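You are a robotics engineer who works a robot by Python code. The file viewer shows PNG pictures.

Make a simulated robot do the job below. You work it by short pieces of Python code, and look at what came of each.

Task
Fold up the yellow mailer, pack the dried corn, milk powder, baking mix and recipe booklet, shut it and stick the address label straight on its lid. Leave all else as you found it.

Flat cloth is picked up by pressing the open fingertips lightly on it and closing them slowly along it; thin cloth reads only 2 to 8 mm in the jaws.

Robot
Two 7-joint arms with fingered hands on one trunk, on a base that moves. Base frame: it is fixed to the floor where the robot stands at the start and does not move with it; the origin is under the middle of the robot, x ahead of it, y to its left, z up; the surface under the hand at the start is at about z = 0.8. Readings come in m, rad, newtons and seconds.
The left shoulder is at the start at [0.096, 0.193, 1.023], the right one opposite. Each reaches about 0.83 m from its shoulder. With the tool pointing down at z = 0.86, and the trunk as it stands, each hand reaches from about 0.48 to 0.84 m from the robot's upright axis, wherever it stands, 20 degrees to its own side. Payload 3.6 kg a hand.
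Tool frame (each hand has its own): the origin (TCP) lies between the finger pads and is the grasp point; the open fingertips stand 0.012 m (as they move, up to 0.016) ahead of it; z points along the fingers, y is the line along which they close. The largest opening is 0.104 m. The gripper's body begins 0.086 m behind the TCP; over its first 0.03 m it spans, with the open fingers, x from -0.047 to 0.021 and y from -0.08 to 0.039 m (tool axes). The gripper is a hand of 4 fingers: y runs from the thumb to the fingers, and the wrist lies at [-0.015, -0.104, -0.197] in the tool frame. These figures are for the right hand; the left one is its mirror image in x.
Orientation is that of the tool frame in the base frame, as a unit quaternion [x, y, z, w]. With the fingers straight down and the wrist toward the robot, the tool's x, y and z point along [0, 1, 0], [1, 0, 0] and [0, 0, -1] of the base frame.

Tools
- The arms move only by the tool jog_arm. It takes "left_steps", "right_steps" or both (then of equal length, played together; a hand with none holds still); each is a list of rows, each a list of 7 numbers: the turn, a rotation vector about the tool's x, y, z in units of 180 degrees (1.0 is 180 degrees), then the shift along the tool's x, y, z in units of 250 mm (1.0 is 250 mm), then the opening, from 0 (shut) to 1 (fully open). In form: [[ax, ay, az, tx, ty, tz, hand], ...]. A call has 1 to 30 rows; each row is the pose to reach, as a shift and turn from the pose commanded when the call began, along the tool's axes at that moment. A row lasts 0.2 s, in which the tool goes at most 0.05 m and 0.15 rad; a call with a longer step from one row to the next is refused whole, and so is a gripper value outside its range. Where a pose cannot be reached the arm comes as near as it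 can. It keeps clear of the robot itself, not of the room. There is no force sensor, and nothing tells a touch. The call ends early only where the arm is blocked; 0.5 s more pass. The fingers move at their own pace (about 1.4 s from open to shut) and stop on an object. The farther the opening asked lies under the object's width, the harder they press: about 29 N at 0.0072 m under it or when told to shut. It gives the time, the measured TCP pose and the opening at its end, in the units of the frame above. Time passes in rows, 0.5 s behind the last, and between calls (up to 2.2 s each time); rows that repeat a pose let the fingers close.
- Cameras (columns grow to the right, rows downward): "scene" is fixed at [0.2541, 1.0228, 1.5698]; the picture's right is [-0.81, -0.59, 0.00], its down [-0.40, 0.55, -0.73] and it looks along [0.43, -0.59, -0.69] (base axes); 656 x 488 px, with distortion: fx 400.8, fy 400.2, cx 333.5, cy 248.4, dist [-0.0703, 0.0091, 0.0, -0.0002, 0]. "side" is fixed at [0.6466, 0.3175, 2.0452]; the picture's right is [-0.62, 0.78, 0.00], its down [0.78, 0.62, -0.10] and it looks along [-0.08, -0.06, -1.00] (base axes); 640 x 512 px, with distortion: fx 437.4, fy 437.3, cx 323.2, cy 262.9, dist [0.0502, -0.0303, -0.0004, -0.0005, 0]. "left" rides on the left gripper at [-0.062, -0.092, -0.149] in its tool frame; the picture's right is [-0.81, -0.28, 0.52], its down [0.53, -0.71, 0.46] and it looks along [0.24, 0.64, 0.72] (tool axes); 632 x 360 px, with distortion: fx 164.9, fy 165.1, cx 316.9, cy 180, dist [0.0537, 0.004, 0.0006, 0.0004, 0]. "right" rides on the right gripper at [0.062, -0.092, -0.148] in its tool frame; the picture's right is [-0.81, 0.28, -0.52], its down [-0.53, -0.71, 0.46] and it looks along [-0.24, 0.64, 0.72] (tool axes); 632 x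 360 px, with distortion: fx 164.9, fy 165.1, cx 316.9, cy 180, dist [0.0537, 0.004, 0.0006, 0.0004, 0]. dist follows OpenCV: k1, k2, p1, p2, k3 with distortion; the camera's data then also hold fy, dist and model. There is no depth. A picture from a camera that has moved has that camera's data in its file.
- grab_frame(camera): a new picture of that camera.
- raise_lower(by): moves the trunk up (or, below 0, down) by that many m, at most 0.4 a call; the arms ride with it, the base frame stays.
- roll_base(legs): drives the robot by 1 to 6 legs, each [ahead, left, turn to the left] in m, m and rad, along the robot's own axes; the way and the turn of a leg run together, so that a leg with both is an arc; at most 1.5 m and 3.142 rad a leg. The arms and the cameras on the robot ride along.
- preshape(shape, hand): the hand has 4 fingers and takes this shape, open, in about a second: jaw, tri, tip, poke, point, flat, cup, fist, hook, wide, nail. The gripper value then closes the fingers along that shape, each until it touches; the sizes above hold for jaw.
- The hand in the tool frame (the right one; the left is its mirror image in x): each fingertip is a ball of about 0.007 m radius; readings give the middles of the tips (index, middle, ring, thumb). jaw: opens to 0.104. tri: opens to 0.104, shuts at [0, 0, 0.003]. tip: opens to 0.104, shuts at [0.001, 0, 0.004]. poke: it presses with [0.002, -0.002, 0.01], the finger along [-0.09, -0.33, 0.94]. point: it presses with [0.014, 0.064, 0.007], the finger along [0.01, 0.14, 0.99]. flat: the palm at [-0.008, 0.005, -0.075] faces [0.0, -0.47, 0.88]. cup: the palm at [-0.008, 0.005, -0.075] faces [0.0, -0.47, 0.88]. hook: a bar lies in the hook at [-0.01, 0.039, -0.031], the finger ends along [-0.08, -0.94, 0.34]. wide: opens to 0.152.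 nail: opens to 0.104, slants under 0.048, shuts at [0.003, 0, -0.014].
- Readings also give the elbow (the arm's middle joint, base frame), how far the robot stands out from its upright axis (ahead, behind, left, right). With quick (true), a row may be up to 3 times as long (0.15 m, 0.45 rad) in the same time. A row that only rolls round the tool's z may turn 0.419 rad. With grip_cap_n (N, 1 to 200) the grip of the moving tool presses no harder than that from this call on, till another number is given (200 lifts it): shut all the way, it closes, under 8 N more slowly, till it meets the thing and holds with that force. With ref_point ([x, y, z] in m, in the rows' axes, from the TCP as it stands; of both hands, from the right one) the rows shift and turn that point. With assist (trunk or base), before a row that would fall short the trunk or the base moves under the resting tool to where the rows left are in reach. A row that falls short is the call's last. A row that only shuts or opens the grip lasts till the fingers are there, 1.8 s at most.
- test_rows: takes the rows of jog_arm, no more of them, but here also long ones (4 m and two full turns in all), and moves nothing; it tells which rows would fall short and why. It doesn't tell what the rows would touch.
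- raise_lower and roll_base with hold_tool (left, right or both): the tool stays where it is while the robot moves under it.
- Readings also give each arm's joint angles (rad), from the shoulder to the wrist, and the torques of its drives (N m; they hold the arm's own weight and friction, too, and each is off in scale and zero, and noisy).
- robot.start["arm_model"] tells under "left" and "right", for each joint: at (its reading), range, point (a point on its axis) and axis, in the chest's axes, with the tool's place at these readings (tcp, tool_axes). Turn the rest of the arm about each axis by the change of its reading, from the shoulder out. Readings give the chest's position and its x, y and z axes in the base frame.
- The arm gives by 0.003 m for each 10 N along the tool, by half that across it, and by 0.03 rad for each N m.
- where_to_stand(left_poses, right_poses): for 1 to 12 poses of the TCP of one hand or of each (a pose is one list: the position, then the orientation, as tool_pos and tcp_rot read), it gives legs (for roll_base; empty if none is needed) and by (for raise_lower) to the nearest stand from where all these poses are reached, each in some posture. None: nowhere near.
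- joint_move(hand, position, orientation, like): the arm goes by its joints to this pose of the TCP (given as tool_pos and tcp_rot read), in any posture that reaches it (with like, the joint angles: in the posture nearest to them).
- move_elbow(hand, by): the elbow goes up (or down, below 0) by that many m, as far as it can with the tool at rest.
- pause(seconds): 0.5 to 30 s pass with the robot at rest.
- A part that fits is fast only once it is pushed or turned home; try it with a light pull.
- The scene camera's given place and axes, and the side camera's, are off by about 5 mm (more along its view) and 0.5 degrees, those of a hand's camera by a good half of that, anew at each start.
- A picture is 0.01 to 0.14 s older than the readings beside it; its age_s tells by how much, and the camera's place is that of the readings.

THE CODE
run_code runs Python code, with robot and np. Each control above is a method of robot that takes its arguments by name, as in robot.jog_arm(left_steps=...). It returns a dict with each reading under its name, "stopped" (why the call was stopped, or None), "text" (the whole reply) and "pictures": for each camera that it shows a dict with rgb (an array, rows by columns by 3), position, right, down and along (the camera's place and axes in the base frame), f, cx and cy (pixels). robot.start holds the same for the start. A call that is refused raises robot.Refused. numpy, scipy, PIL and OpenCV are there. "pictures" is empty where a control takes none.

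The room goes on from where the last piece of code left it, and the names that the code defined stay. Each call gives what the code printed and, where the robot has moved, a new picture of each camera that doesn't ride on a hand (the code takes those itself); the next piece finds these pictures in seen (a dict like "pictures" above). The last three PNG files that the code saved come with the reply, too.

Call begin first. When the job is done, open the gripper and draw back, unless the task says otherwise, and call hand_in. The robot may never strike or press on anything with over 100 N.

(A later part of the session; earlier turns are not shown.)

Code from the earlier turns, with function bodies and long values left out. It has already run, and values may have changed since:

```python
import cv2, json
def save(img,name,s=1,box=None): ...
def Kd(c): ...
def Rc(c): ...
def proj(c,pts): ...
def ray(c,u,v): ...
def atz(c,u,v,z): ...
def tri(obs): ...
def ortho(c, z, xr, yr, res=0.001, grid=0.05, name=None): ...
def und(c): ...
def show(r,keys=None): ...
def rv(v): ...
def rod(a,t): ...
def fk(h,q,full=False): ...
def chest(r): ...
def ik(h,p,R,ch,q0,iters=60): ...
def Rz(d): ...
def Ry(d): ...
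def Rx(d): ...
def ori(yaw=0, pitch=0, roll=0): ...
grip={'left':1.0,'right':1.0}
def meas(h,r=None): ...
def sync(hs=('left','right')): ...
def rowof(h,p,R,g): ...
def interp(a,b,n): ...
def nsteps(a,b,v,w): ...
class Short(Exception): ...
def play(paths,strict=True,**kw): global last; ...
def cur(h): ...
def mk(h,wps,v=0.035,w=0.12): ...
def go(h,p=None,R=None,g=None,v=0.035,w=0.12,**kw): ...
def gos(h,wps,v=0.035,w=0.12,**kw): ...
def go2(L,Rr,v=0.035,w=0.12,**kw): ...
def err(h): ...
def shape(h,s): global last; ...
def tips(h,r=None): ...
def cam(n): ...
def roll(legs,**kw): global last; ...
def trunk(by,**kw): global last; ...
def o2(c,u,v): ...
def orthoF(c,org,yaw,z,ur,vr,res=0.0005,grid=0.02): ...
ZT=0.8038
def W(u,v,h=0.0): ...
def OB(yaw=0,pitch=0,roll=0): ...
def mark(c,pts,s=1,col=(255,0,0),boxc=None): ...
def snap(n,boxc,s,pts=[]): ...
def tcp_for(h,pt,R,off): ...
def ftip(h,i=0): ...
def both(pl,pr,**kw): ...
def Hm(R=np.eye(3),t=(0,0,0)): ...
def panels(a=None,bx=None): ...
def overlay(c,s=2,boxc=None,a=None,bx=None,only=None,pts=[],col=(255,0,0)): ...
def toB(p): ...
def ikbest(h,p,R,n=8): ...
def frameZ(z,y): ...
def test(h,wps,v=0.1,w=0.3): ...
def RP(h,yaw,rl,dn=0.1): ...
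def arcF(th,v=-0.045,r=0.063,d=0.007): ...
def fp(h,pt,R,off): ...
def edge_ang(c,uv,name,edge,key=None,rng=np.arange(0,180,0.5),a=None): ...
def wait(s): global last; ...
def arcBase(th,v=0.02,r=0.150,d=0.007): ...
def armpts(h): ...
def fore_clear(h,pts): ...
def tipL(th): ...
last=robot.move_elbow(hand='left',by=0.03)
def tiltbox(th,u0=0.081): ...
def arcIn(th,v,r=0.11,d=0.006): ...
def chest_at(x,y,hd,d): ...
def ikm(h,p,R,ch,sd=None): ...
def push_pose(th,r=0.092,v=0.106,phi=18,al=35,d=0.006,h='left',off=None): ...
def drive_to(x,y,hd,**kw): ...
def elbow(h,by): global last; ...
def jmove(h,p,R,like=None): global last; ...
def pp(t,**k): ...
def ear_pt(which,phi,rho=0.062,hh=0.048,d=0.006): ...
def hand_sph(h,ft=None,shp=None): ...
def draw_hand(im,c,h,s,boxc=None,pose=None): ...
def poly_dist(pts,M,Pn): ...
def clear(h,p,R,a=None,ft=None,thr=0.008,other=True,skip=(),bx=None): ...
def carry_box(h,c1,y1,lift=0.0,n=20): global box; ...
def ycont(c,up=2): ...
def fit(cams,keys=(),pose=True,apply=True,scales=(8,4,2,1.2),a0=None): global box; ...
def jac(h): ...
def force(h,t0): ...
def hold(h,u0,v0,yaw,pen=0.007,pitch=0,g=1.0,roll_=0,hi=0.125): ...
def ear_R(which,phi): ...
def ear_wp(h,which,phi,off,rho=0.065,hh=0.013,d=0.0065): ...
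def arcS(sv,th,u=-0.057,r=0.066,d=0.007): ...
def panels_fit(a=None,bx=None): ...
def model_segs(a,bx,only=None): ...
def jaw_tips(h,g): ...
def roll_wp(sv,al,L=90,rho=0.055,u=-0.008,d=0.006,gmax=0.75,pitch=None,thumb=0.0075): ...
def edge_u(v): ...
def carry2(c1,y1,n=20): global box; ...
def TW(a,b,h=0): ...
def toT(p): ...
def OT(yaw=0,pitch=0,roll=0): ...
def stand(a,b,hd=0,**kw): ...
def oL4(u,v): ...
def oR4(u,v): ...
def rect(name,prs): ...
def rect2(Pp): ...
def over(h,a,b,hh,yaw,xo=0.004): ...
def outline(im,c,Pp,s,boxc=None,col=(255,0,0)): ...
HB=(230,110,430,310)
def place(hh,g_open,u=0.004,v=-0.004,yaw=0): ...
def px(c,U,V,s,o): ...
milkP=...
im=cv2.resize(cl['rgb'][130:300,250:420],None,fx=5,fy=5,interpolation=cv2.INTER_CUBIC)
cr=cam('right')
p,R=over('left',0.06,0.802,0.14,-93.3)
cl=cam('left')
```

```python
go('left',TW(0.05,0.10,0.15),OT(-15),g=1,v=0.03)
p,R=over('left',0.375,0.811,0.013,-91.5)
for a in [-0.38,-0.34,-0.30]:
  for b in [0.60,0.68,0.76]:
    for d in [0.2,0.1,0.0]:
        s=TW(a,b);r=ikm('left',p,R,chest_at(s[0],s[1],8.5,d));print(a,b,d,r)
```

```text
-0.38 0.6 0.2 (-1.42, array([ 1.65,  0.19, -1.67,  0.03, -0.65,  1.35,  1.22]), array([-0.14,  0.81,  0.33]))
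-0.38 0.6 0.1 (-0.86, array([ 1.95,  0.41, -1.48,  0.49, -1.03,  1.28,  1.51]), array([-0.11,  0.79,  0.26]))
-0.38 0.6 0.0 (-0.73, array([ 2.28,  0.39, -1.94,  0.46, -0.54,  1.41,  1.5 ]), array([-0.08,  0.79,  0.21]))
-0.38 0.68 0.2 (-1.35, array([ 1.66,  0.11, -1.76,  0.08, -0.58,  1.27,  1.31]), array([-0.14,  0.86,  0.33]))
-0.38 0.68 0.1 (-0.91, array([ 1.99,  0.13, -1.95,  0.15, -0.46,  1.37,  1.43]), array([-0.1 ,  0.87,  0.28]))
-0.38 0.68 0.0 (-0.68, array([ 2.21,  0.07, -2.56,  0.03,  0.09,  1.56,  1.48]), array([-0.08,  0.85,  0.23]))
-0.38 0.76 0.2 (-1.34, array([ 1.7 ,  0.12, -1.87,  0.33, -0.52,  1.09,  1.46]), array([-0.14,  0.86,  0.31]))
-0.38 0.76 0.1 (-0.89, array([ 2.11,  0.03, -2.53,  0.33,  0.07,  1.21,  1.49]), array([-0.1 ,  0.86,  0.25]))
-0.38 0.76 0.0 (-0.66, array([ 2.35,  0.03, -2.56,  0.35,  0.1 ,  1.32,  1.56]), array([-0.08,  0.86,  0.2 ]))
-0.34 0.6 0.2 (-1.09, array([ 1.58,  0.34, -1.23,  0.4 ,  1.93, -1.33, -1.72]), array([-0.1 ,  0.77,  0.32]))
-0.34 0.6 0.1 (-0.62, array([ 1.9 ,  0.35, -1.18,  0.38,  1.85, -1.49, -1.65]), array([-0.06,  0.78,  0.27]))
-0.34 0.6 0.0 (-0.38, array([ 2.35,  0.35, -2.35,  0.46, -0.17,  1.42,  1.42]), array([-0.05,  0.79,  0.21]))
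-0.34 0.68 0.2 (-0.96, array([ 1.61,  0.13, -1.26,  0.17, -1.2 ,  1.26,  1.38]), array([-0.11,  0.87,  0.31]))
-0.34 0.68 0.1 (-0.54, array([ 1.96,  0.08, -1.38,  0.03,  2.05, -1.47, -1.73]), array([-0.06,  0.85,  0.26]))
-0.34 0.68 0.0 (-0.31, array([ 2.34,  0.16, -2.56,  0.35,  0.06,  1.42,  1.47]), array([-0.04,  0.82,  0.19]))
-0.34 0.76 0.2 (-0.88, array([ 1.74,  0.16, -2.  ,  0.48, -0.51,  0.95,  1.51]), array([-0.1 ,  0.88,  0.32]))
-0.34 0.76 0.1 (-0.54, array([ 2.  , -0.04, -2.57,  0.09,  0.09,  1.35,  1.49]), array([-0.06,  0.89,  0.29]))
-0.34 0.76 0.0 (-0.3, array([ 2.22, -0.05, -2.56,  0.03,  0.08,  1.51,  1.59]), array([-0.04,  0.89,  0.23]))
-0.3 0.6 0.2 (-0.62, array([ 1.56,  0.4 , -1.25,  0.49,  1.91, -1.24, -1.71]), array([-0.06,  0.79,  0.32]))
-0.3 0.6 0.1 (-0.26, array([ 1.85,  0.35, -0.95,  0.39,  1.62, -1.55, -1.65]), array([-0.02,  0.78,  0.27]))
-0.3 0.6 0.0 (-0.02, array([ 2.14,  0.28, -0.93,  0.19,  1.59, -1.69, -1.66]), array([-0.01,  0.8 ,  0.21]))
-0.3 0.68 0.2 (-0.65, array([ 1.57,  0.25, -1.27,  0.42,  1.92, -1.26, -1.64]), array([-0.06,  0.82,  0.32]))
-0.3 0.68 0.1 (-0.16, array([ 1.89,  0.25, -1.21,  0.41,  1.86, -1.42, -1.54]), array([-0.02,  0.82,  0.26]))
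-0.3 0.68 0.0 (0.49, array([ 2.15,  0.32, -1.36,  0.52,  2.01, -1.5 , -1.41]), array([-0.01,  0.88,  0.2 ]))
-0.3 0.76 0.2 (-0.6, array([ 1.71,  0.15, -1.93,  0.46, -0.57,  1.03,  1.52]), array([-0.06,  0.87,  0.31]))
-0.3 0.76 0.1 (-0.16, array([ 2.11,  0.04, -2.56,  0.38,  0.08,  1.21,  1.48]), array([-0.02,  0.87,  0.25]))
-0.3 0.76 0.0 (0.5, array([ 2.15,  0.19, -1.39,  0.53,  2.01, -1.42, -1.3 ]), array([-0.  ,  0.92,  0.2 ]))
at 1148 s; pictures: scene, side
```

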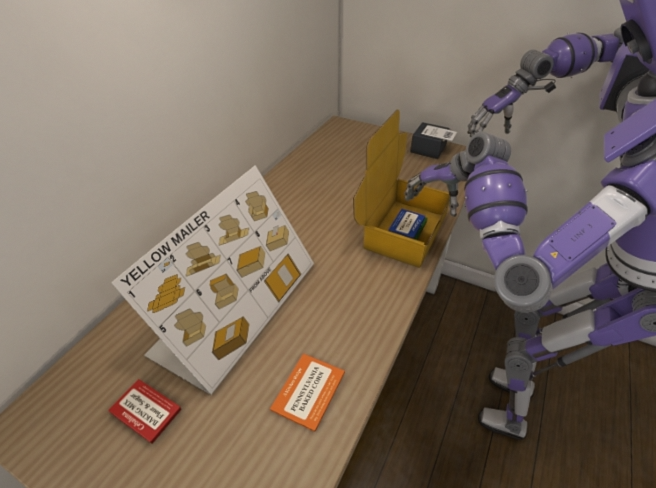

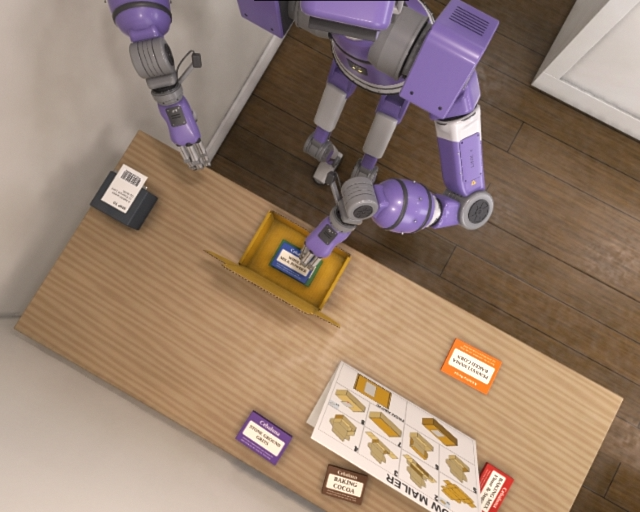

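```python
p,R=over('left',0.375,0.811,0.013,-1.5)
for a in [-0.38,-0.34]:
  for b in [0.60,0.68]:
    for d in [0.2,0.1,0.0]:
        s=TW(a,b);r=ikm('left',p,R,chest_at(s[0],s[1],8.5,d));print(a,b,d,r)
go('left',TW(0.02,0.14,0.17),OT(-15),v=0.03)
shape('left','wide');sync(['left'])
wideT={}
for g in [1,0.9,0.8,0.75,0.7,0.65,0.6]:
    go('left',g=g);go('left',g=g);wideT[g]=(last['left_width'],np.array(last['left_fingertips']));print(g,last['left_width'],last['left_fingertips'])
go('left',g=1)
```

```text
-0.38 0.6 0.2 (-0.4, array([ 1.52,  0.18, -1.12,  0.33,  0.96, -0.66,  0.17]), array([-0.14,  0.73,  0.32]))
-0.38 0.6 0.1 (0.69, array([ 1.82,  0.38, -1.18,  0.72,  0.98, -0.91,  0.34]), array([-0.12,  0.83,  0.23]))
-0.38 0.6 0.0 (0.86, array([ 2.  ,  0.49, -1.13,  0.99,  0.97, -1.15,  0.43]), array([-0.11,  0.86,  0.17]))
-0.38 0.68 0.2 (-0.34, array([ 1.49,  0.02, -0.78,  0.34,  0.49, -0.72,  0.3 ]), array([-0.14,  0.77,  0.33]))
-0.38 0.68 0.1 (0.64, array([ 1.82,  0.24, -1.2 ,  0.71,  0.87, -0.95,  0.5 ]), array([-0.11,  0.86,  0.23]))
-0.38 0.68 0.0 (0.75, array([ 2.01,  0.34, -1.15,  0.98,  0.88, -1.19,  0.57]), array([-0.09,  0.89,  0.17]))
-0.34 0.6 0.2 (0.49, array([ 1.46,  0.26, -0.97,  0.52,  0.81, -0.73,  0.22]), array([-0.12,  0.79,  0.28]))
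-0.34 0.6 0.1 (0.96, array([ 1.75,  0.55, -1.2 ,  1.1 ,  0.89, -1.  ,  0.55]), array([-0.11,  0.88,  0.22]))
-0.34 0.6 0.0 (0.78, array([ 1.95,  0.63, -1.12,  1.28,  0.94, -1.22,  0.57]), array([-0.09,  0.9 ,  0.16]))
-0.34 0.68 0.2 (0.47, array([ 1.45,  0.1 , -0.85,  0.5 ,  0.56, -0.78,  0.36]), array([-0.11,  0.82,  0.28]))
-0.34 0.68 0.1 (0.81, array([ 1.76,  0.4 , -1.21,  1.09,  0.79, -1.07,  0.69]), array([-0.09,  0.91,  0.21]))
-0.34 0.68 0.0 (0.72, array([ 1.96,  0.47, -1.15,  1.27,  0.84, -1.29,  0.71]), array([-0.07,  0.93,  0.16]))
1 0.15 [[-0.006, 0.0835, -0.0142], [0.0118, 0.0832, -0.0133], [0.0271, 0.0828, -0.0164], [-0.0005, -0.0832, -0.0154]]
0.9 0.1368 [[-0.0052, 0.075, -0.0083], [0.0109, 0.0762, -0.0075], [0.0271, 0.0762, -0.0111], [-0.0008, -0.0764, -0.0079]]
0.8 0.123 [[-0.0056, 0.067, -0.0037], [0.0111, 0.0679, -0.0008], [0.027, 0.0686, -0.0055], [0.0001, -0.068, -0.0043]]
0.75 0.1137 [[-0.005, 0.0627, 0.0008], [0.0108, 0.064, 0.0008], [0.0271, 0.065, -0.0036], [0.0002, -0.0645, -0.0011]]
0.7 0.1075 [[-0.006, 0.0589, 0.0015], [0.0116, 0.0603, 0.0027], [0.0269, 0.0615, -0.0012], [0.0, -0.0611, 0.001]]
0.65 0.0962 [[-0.0068, 0.0552, 0.0047], [0.0112, 0.0555, 0.0037], [0.027, 0.058, 0.0002], [0.0, -0.0567, 0.0017]]
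0.6 0.0931 [[-0.006, 0.049, 0.0055], [0.0115, 0.0525, 0.0037], [0.0264, 0.0546, -0.0002], [-0.0002, -0.0547, 0.0034]]
at 1162 s; pictures: scene, side
```

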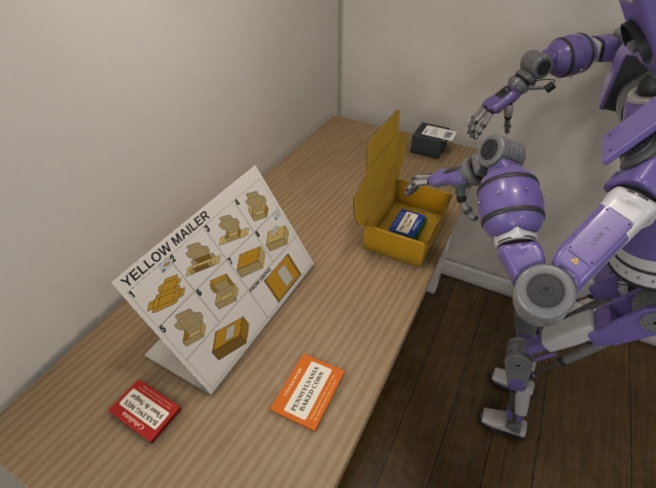

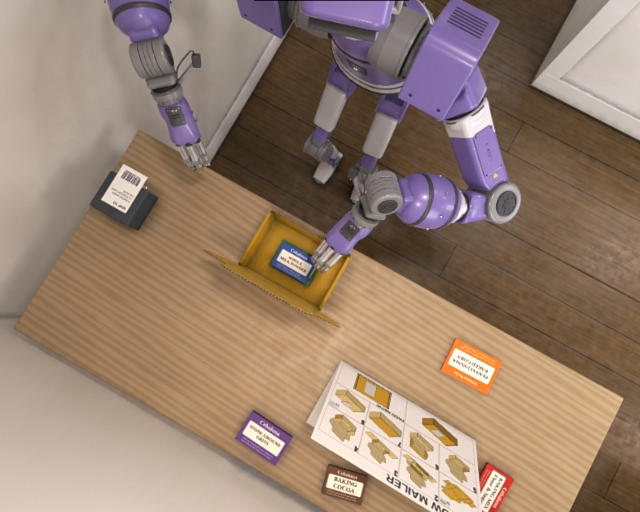

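```python
stand(-0.36,0.62);show(last)
last=robot.raise_lower(by=-0.1,hold_tool='both');show(last);sync(['left','right'])
p,R=over('left',0.25,0.85,0.13,-1.5)
go('left',p,R,v=0.03);show(last)
c1=cam('left');save(c1['rgb'],'a.png',2)
```

```text
base [0.0487, 0.6684, 0.148] None
left [0.4375 0.8942 0.974 ] [ 0.746  0.666  0.001 -0.001] w 0.1519 q [ 0.9   0.9  -0.54  2.42  0.74 -1.57  0.73] elb [0.16 1.12 1.05]
right [0.4622 0.4736 0.9922] [0.319 0.948 0.    0.001] w 0.1018 q [ 0.4   1.65 -0.15  2.3   1.56 -0.75 -0.06] elb [0.21 0.18 1.24]
chest [0.0865, 0.6736, 1.2276] 23.3 trav [-0.449, 0.087] base [0.0487, 0.6684, 0.148] stop None
left [0.4373 0.8929 0.9742] [0.746 0.666 0.001 0.   ] w 0.1519 q [ 1.35  0.83 -0.4   2.5   1.05 -1.91  0.82] elb [0.24 1.11 0.98]
right [0.4634 0.4743 0.9933] [ 0.319  0.948 -0.001  0.002] w 0.1018 q [ 0.89  1.94 -0.23  2.35  2.01 -0.78 -0.18] elb [0.19 0.2  1.23]
chest [0.1098, 0.6777, 1.1267] 31.7 trav [-0.349, 0.187] base [0.0487, 0.6686, 0.148] stop None
left [0.6172 0.9775 0.9354] [ 0.66   0.751 -0.002 -0.002] w 0.1519 q [ 1.52  0.73 -0.65  1.76  0.78 -1.58  0.59] elb [0.28 1.09 1.  ]
right [0.4638 0.4745 0.9931] [ 0.319  0.948 -0.001  0.002] w 0.1018 q [ 0.88  1.93 -0.23  2.35  2.   -0.78 -0.18] elb [0.19 0.2  1.23]
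chest [0.1105, 0.6769, 1.1284] 31.6 trav [-0.349, 0.187] base [0.0487, 0.6686, 0.148] stop None
at 1172 s; pictures: scene, side, a.png
```

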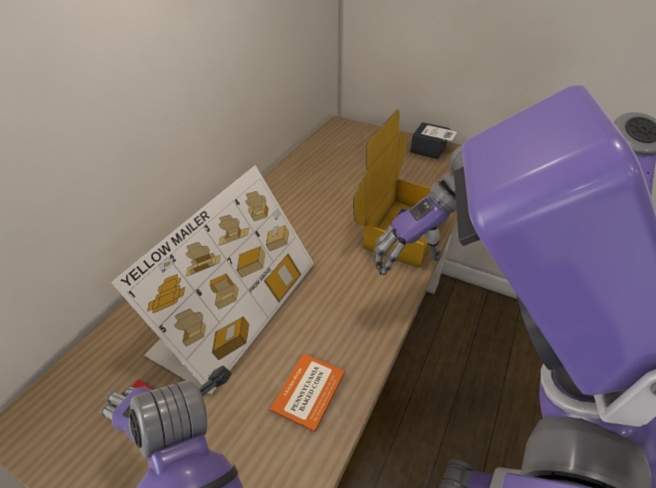

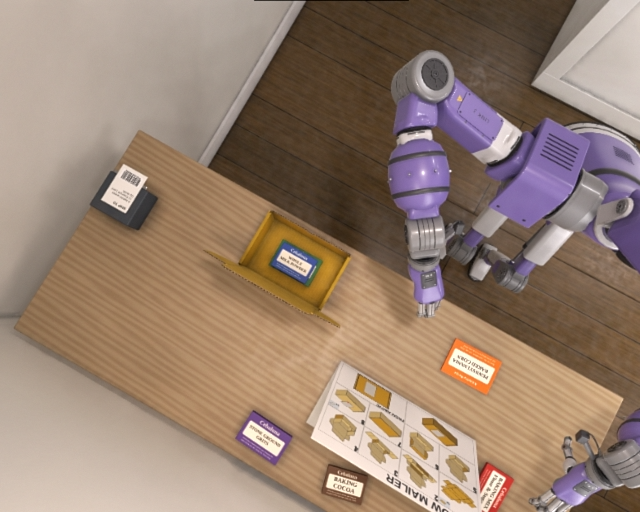

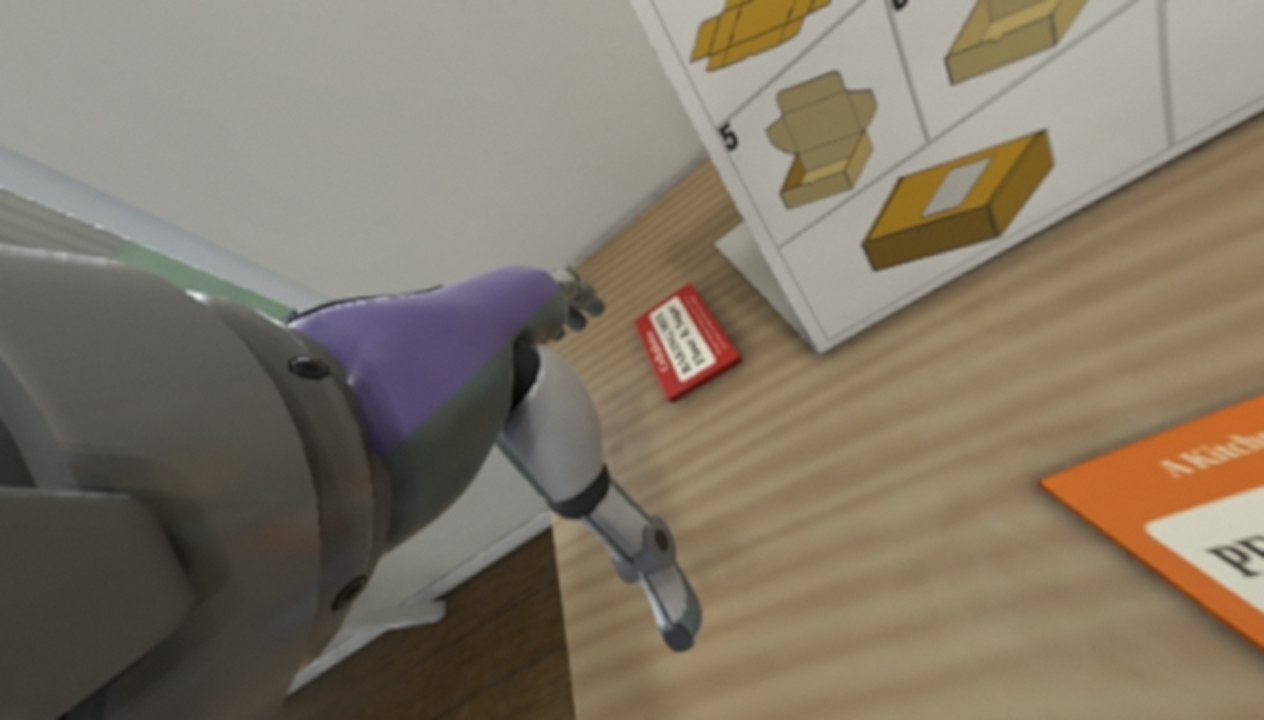

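```python
p,R=over('left',0.37,0.86,0.075,-1.5)
go('left',p,R,v=0.03);show(last)
c2=cam('left');save(c2['rgb'],'c.png',2)
o1=(310,135);o2=(310,150)
save(c1['rgb'],'a.png',10,(310,135,380,207));save(c2['rgb'],'b.png',6,(310,150,450,280))
```

```text
left [0.7345 1.0063 0.879 ] [ 0.661  0.75  -0.001 -0.002] w 0.1519 q [ 1.68  0.45 -0.71  1.03  0.7  -1.24  0.28] elb [0.35 1.03 1.01]
right [0.4638 0.4745 0.993 ] [ 0.319  0.948 -0.001  0.002] w 0.1018 q [ 0.88  1.93 -0.23  2.35  2.   -0.78 -0.18] elb [0.19 0.2  1.23]
chest [0.1104, 0.6769, 1.1284] 31.6 trav [-0.349, 0.187] base [0.0487, 0.6686, 0.148] stop None
at 1173 s; pictures: scene, side, c.png, a.png, b.png
```

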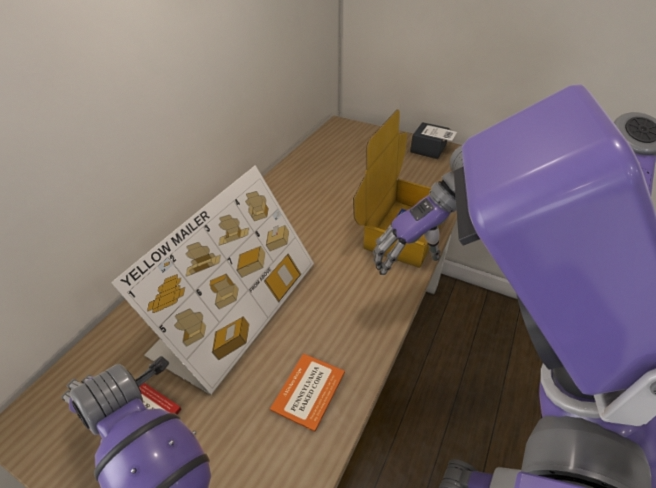

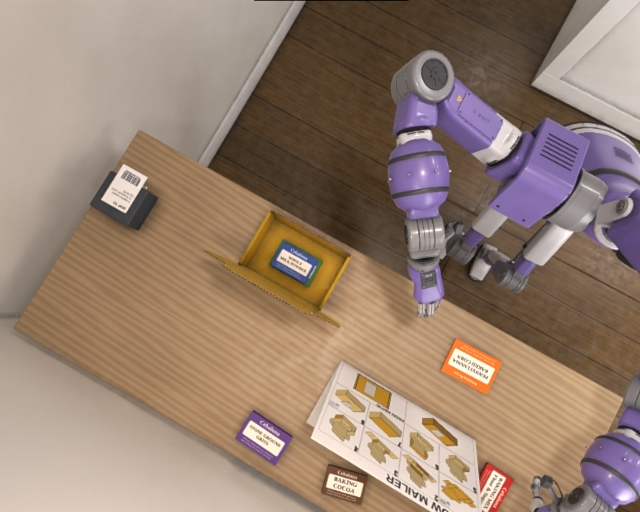

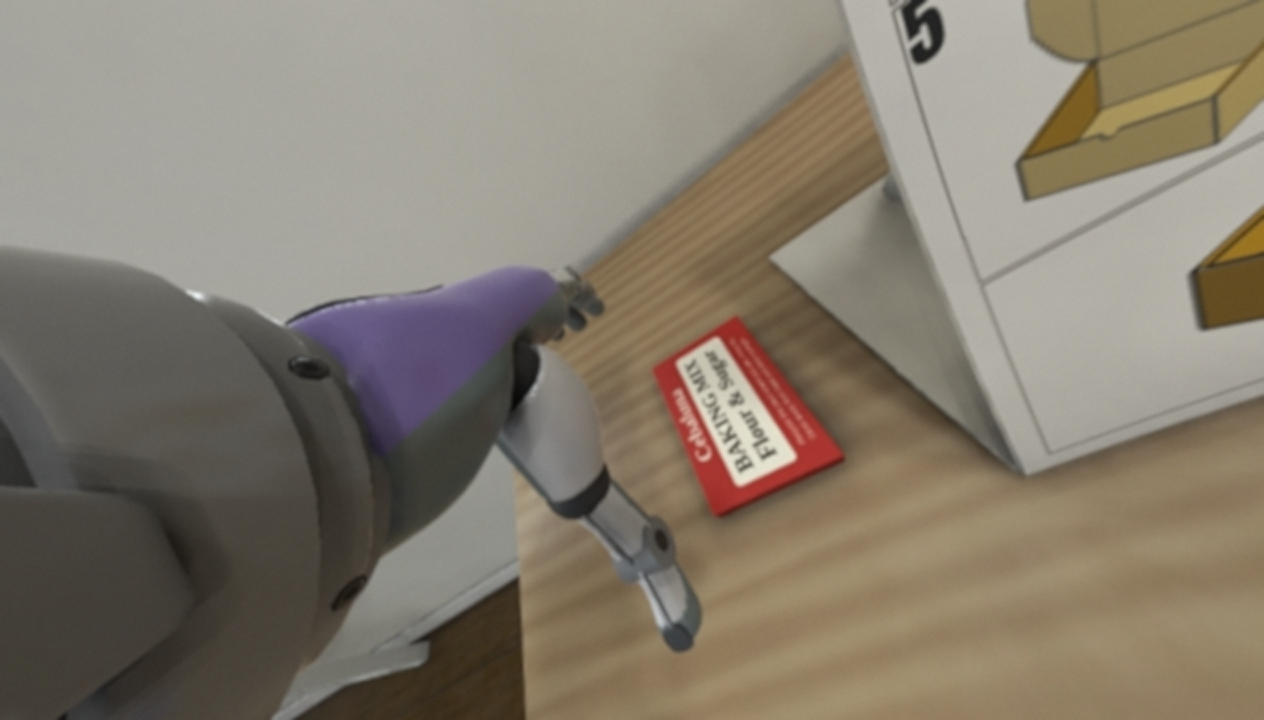

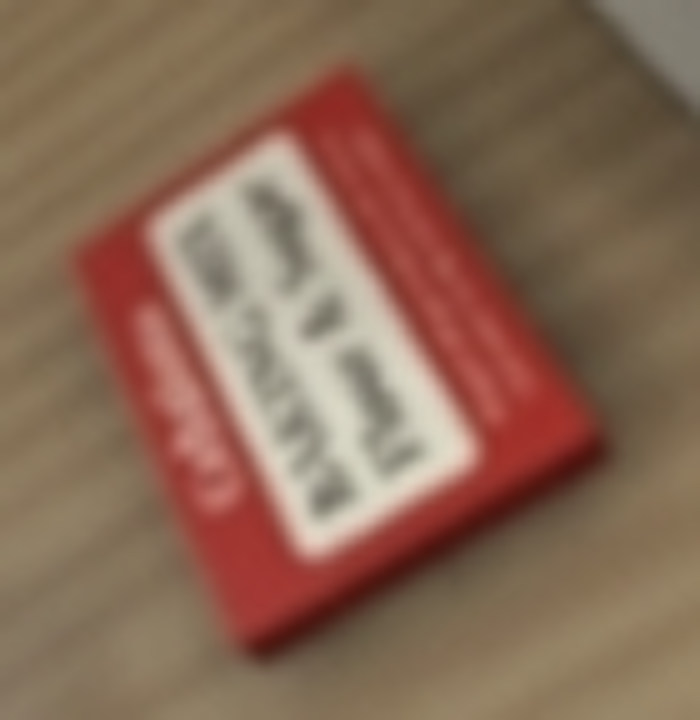

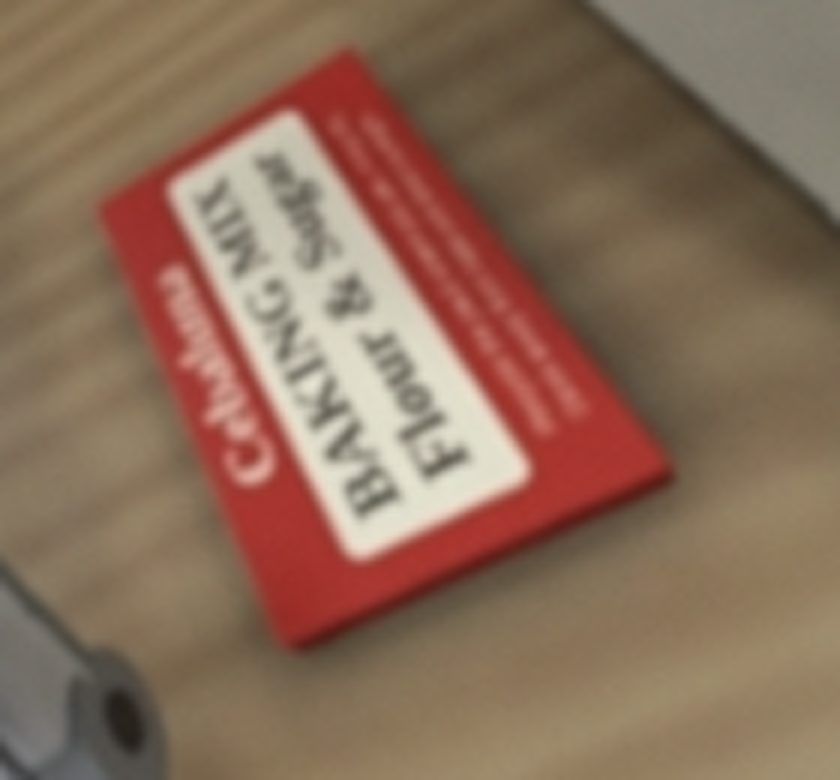

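```python
mixP=rect('mix',[(px(c1,602,425,10,o1),px(c2,674,464,6,o2)),(px(c1,350,60,10,o1),px(c2,352,44,6,o2)),(px(c1,68,255,10,o1),px(c2,96,207,6,o2)),(px(c1,238,644,10,o1),px(c2,284,642,6,o2))])
for z in [0.013,0.018]:
    rect2(np.array([atz(*px(c2,U,V,6,o2),ZT+z) for U,V in [(674,464),(352,44),(96,207),(284,642)]]))
for a,b in [((822,353),(1029,476)),((716,244),(769,258))]:
    p,e=tri([px(c1,*a,2,(0,0)),px(c2,*b,2,(0,0))]);print(np.round(toT(p),4),e)
```

```text
mix [0.3267 0.775  0.0141] [array([-0.4,  0.4]), array([ 0.7, -0.5])]
mix [0.4454 0.7721 0.013 ] [array([-0.1,  0.1]), array([ 0.1, -0.2])]
mix [0.4445 0.8507 0.0164] [array([-0.2,  0.1]), array([ 0.3, -0.1])]
mix [0.3291 0.8536 0.0138] [array([-0.2,  0.1]), array([ 0.4, -0.1])]
centre [0.3864 0.8129 0.0143] len 0.1172 0.0785 yaws (table) -1.4 89.5
centre [0.3872 0.8137 0.013 ] len 0.1184 0.0791 yaws (table) -1.3 88.3
centre [0.3846 0.8132 0.018 ] len 0.1156 0.0772 yaws (table) -1.3 88.3
[0.2927 0.7227 0.0046] [array([-0.4,  0.5]), array([ 1.1, -0.8])]
[ 0.4953  0.7199 -0.0084] [array([-0.1,  0.3]), array([ 0.2, -0.4])]
at 1173 s; pictures: none, as the robot has not moved
```

```python
p,R=over('left',0.3863,0.813,0.04,-1.2)
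p2,_=over('left',0.3863,0.813,0.008,-1.2)
test('left',[(p,R,None),(p2,R,None)])
go('left',p,R,g=0.95,v=0.02);print(err('left'))
p1,_=over('left',0.3863,0.813,0.02,-1.2)
go('left',p1,R,v=0.01);t0=last['left_joint torques']
go('left',p2,R,v=0.005);print(err('left'),force('left',t0),tips('left')[:,2]-ZT)
go('left',g=0,grip_cap_n=15);go('left',g=0);print(last['left_width'],last['left_fingertips'],err('left'),tips('left')[:,2]-ZT)
p,R=over('left',0.3863,0.813,0.038,-1.2)
go('left',p,R,v=0.006);print(last['left_width'])
cl=cam('left')
im=cv2.resize(cl['rgb'][130:300,250:420],None,fx=5,fy=5,interpolation=cv2.INTER_CUBIC)
outline(im,cl,mixP+[0,0,0.03],5,(250,130));outline(im,cl,mixP,5,(250,130),(0,255,0));save(im,'a.png')
```

```text
2 every row is in reach
left fingertips at the last pose, as now bent (base frame): [[0.839, 0.968, 0.827], [0.837, 0.985, 0.825], [0.836, 1.002, 0.829], [0.673, 0.952, 0.827]]
(array([-1.4,  0.8,  0.3]), array([0.1, 0.1, 0.1]))
(array([-0.5,  1.1, -0.9]), array([0.2, 0.2, 0.1])) [ 2.9 -1.2 -2.3] [0.01747403 0.01712512 0.02027076 0.01901055]
0.1091 [[-0.0063, 0.0592, 0.0027], [0.0108, 0.059, 0.0041], [0.0276, 0.0591, 0.0004], [-0.0008, -0.0609, 0.0008]] (array([-1.2, -0.3,  6.6]), array([-0.1,  0.8, -0.1])) [0.01105891 0.0096771  0.01339027 0.01465912]
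0.0714
at 1181 s; pictures: scene, side, a.png
```

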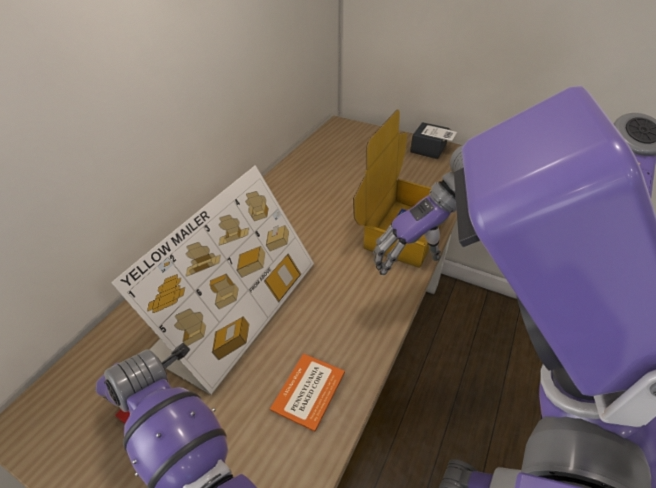

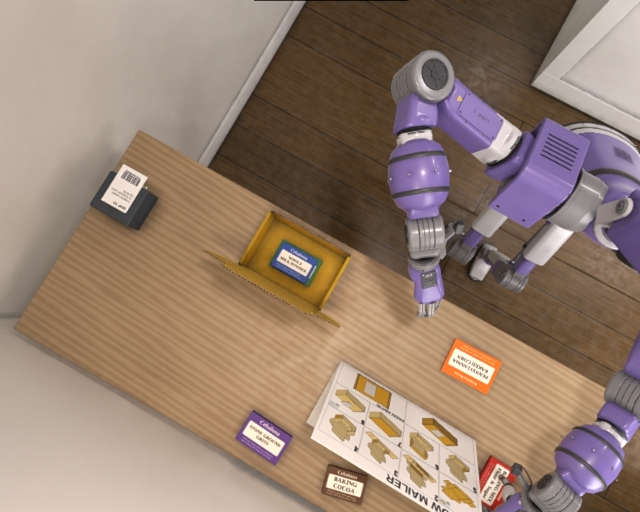

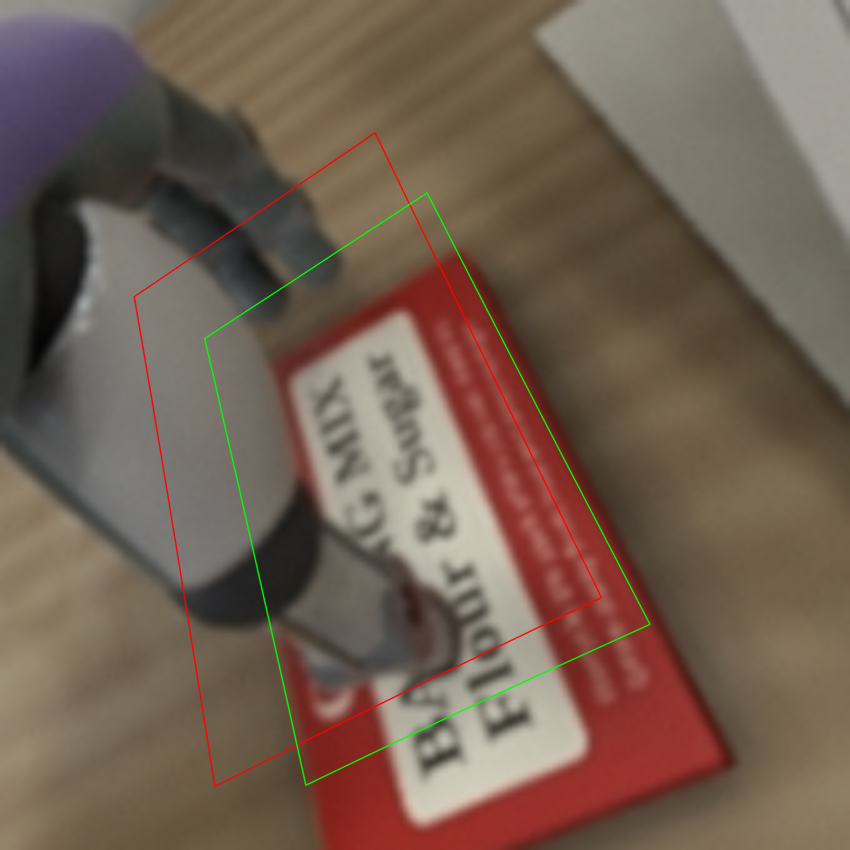

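```python
p,R=over('left',0.37,0.86,0.075,-1.5)
go('left',p,R,g=0.84,v=0.02,grip_cap_n=200);go('left',g=0.84)
print(last['left_width'],last['left_fingertips'])
c2=cam('left');o2=(310,150)
im=cv2.resize(c2['rgb'][150:300,310:450],None,fx=6,fy=6,interpolation=cv2.INTER_CUBIC);outline(im,c2,mixP,6,o2,(0,255,0));save(im,'b.png')
```

```text
0.131 [[-0.0058, 0.0703, -0.0041], [0.0116, 0.0701, -0.0026], [0.0279, 0.0691, -0.0055], [0.0003, -0.0708, -0.0044]]
at 1185 s; pictures: scene, side, b.png
```

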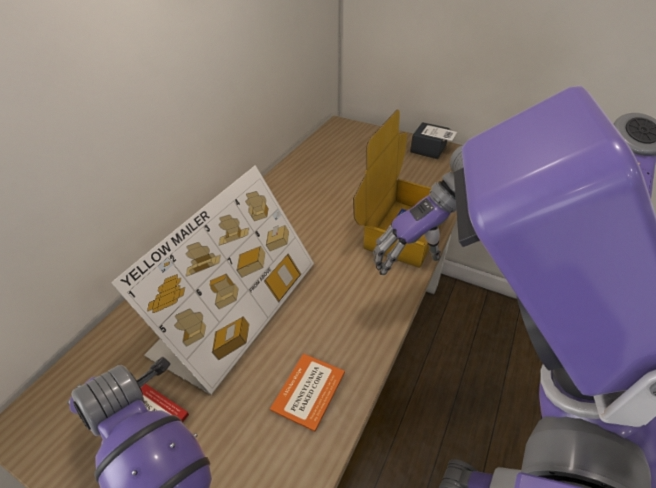

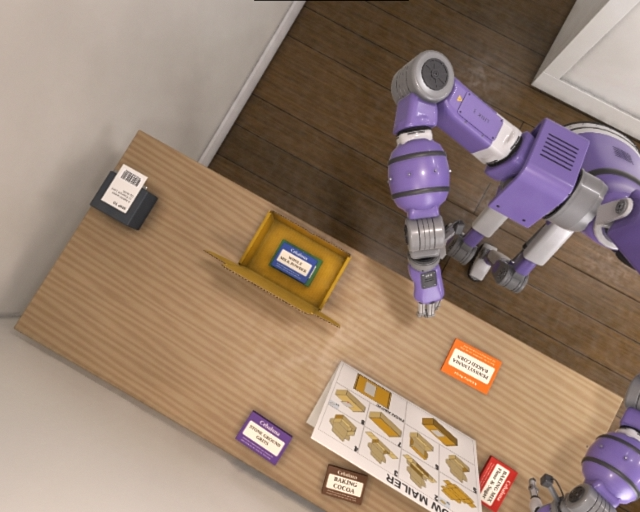

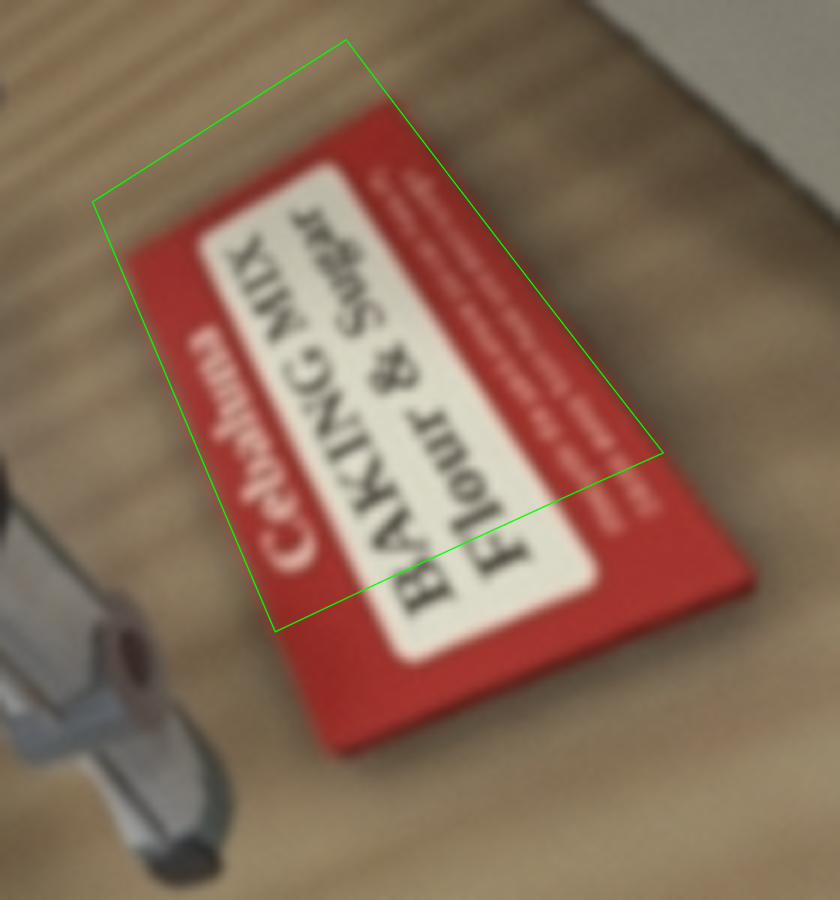

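```python
mixP=rect2(np.array([atz(*px(c2,U,V,6,o2),ZT+0.0145) for U,V in [(758,578),(394,92),(124,259),(334,752)]]))
ca,cb,_=toT(mixP.mean(0))
shape('left','jaw');sync(['left'])
# jaw fully open; fingers (y=+0.059) go 12 mm behind the far edge; thumb would be on the pack -> pitch so that the thumb rides higher
R=OT(-1.2,0,0)
```

```text
centre [0.3645 0.8124 0.0145] len 0.1174 0.0774 yaws (table) -1.8 88.5
at 1186 s; pictures: scene, side
```

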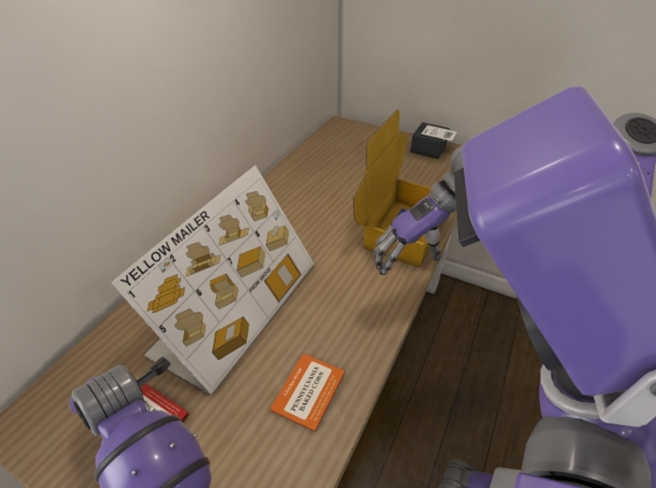

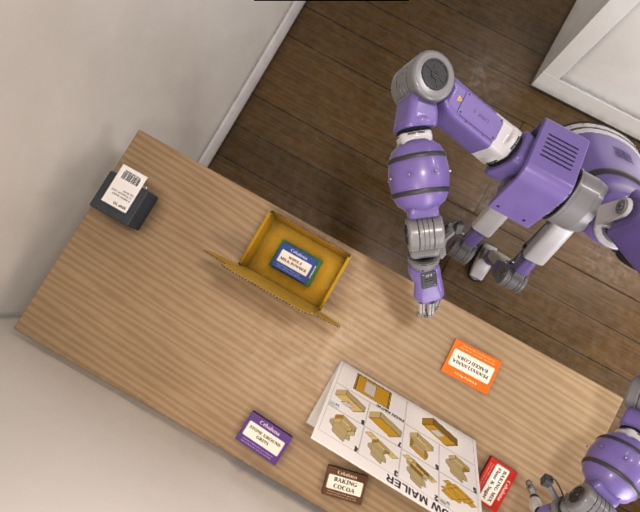

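```python
R=OT(-1.5,-11);off=np.array([0.008,0.059,0.004])
w0=fp('left',TW(0.44,cb,0.04),R,off);w1=fp('left',TW(0.44,cb,0.008),R,off);w2=fp('left',TW(0.22,cb+0.005,0.008),R,off)
test('left',[(*w0,None),(*w1,None),(*w2,None)])
print(toT(w1[0]+R@np.array([0,-0.059,0.003])), toT(w1[0]+R@np.array([-0.062,-0.092,-0.149])))
```

```text
5 every row is in reach
left fingertips at the last pose, as now bent (base frame): [[0.593, 0.933, 0.813], [0.592, 0.95, 0.812], [0.59, 0.967, 0.815], [0.477, 0.923, 0.836]]
[0.32418901 0.80738913 0.03149709] [0.31917647 0.74549913 0.18700112]
at 1186 s; pictures: scene, side
```

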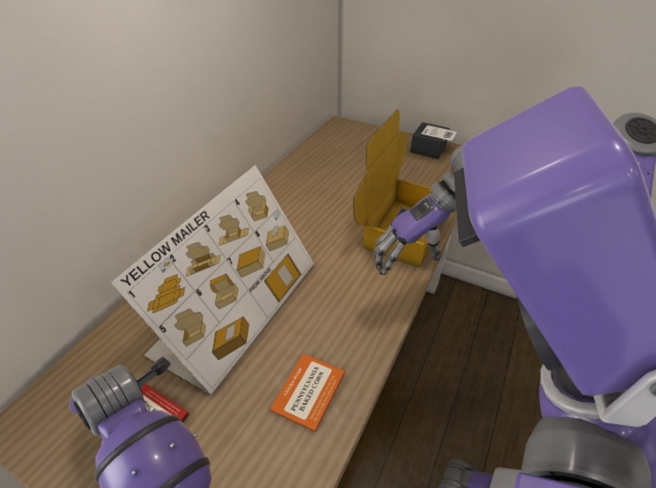

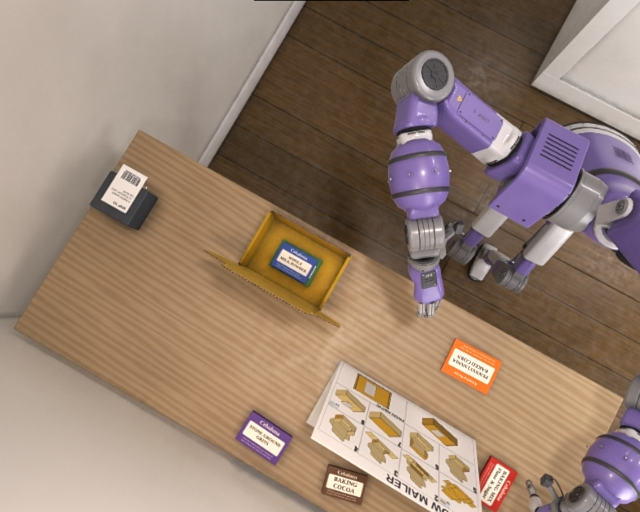

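```python
go('left',*w0,v=0.02);go('left',*w1,v=0.008);print(err('left'),toT(tips('left')))
go('left',*w2,v=0.012);print(err('left'),toT(tips('left')))
go('left',*fp('left',TW(0.23,cb+0.005,0.05),R,off),v=0.015)
p,R=over('left',0.155,0.817,0.085,-91)
go('left',p,R,v=0.03);show(last)
c2=cam('left');save(c2['rgb'],'a.png',2)
```

```text
(array([-1.1,  1.5,  1.1]), array([-0.2,  0. , -0.2])) [[0.43829584 0.7993991  0.00975144]
 [0.44075244 0.81713299 0.00963196]
 [0.44142276 0.83402989 0.01301801]
 [0.32317851 0.80983092 0.03352259]]
(array([-0.6, -0.4, -1. ]), array([ 0.1, -0. , -0.2])) [[0.2185632  0.80252926 0.00772625]
 [0.22100357 0.82026575 0.00768605]
 [0.2216517  0.83714888 0.01114437]
 [0.10339077 0.81275517 0.03131929]]
left [0.5219 0.9349 0.8871] [0.998 0.063 0.    0.001] w 0.0985 q [ 1.44  0.79 -0.61  1.6   1.65 -1.63 -0.98] elb [0.26 1.11 0.99]
right [0.4636 0.473  0.9932] [ 0.319  0.948 -0.001  0.002] w 0.1018 q [ 0.89  1.93 -0.23  2.35  2.01 -0.78 -0.18] elb [0.19 0.2  1.23]
chest [0.1107, 0.6779, 1.1266] 31.7 trav [-0.349, 0.187] base [0.0487, 0.6686, 0.148] stop None
at 1196 s; pictures: scene, side, a.png
```

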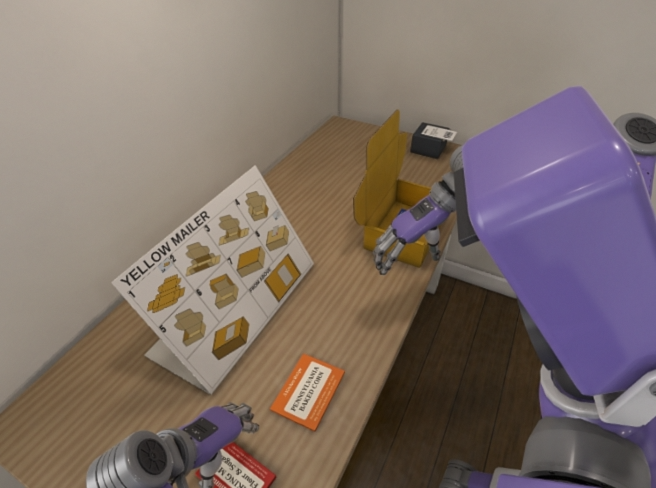

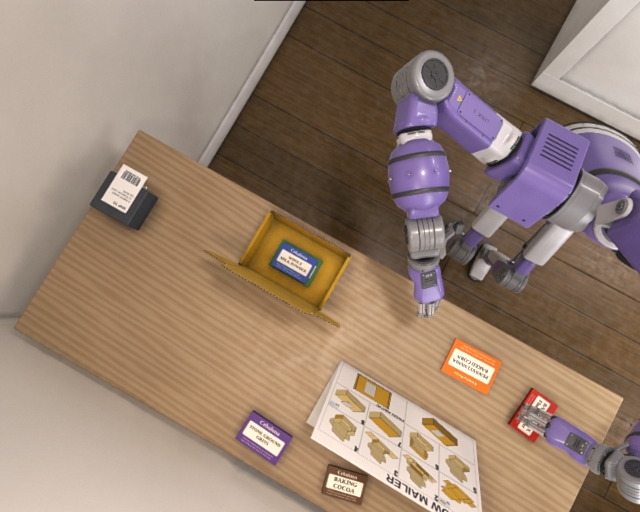

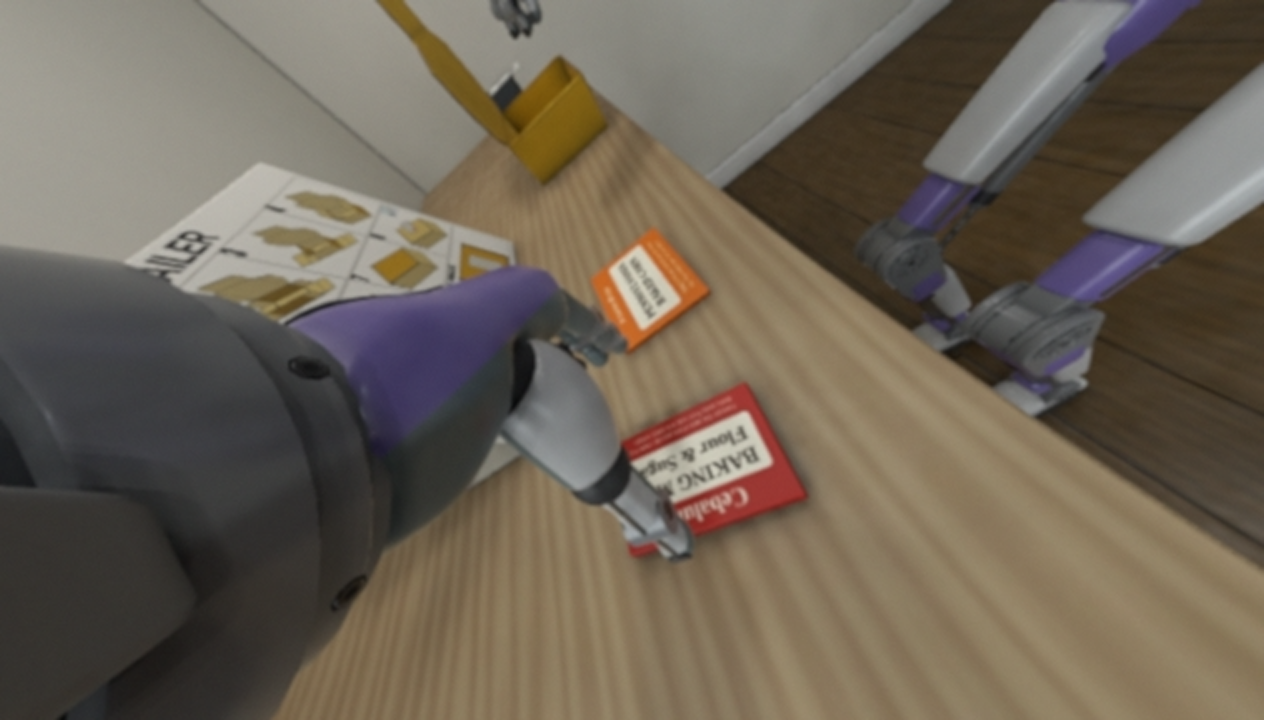

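```python
Q=[atz(*px(c2,U,V,2,(0,0)),ZT+0.0145) for U,V in [(746,383),(633,557),(806,495)]]
print(toT(np.array(Q)))
P4=np.array([Q[0],Q[0]+Q[1]-Q[2],Q[1],Q[2]]);mixP=rect2(P4)
ca,cb,_=toT(mixP.mean(0));e=mixP[2]-mixP[3];yw=np.degrees(np.arctan2(e[1],e[0]))-8.5;print(ca,cb,yw)
im=cv2.resize(c2['rgb'][170:300,280:420],None,fx=6,fy=6,interpolation=cv2.INTER_CUBIC);outline(im,c2,mixP,6,(280,170),(0,255,0));save(im,'b.png')
```

```text
[[0.08982391 0.79289143 0.0145    ]
 [0.21261802 0.85819169 0.0145    ]
 [0.09790911 0.86989703 0.0145    ]]
centre [0.1512 0.8255 0.0145] len 0.1153 0.0774 yaws (table) -5.8 84.0
0.1512209664383156 0.8255415629238086 -5.826515305692366
at 1196 s; pictures: b.png
```

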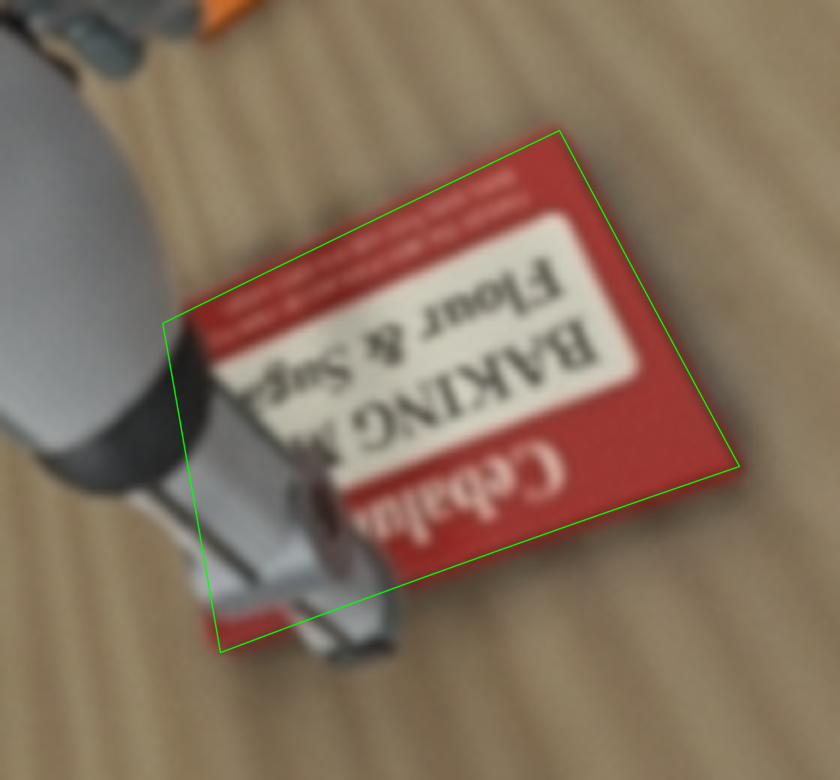

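```python
ca+=0.001;cb+=0.0005
p,R=over('left',ca,cb,0.032,yw-90)
go('left',p,R,g=0.97,v=0.02);t0=last['left_joint torques']
p,R=over('left',ca,cb,0.0125,yw-90)
go('left',p,R,v=0.005);print(err('left'),force('left',t0),tips('left')[:,2]-ZT)
go('left',g=0,grip_cap_n=15);go('left',g=0);print(last['left_width'],last['left_fingertips'],err('left'),tips('left')[:,2]-ZT)
p,R=over('left',ca,cb,0.0425,yw-90)
go('left',p,R,v=0.006);print(last['left_width'])
cl=cam('left')
im=cv2.resize(cl['rgb'][130:300,250:420],None,fx=5,fy=5,interpolation=cv2.INTER_CUBIC)
outline(im,cl,mixP+[0,0,0.03],5,(250,130),(255,255,0));outline(im,cl,mixP,5,(250,130),(0,255,0));save(im,'a.png')
```

```text
(array([-0.3,  1.6, -0.2]), array([-0.1,  0.1,  0.1])) [ 1.  -1.1 -0.8] [0.0093227  0.00978982 0.01205686 0.01048807]
0.073 [[-0.0058, 0.0446, 0.0035], [0.011, 0.046, 0.0043], [0.0274, 0.0423, 0.0005], [-0.0004, -0.0435, 0.003]] (array([1.2, 1. , 1.3]), array([ 0. , -0.1, -0. ])) [0.01029046 0.00952411 0.01335672 0.01079721]
0.0629
at 1202 s; pictures: scene, side, a.png
```

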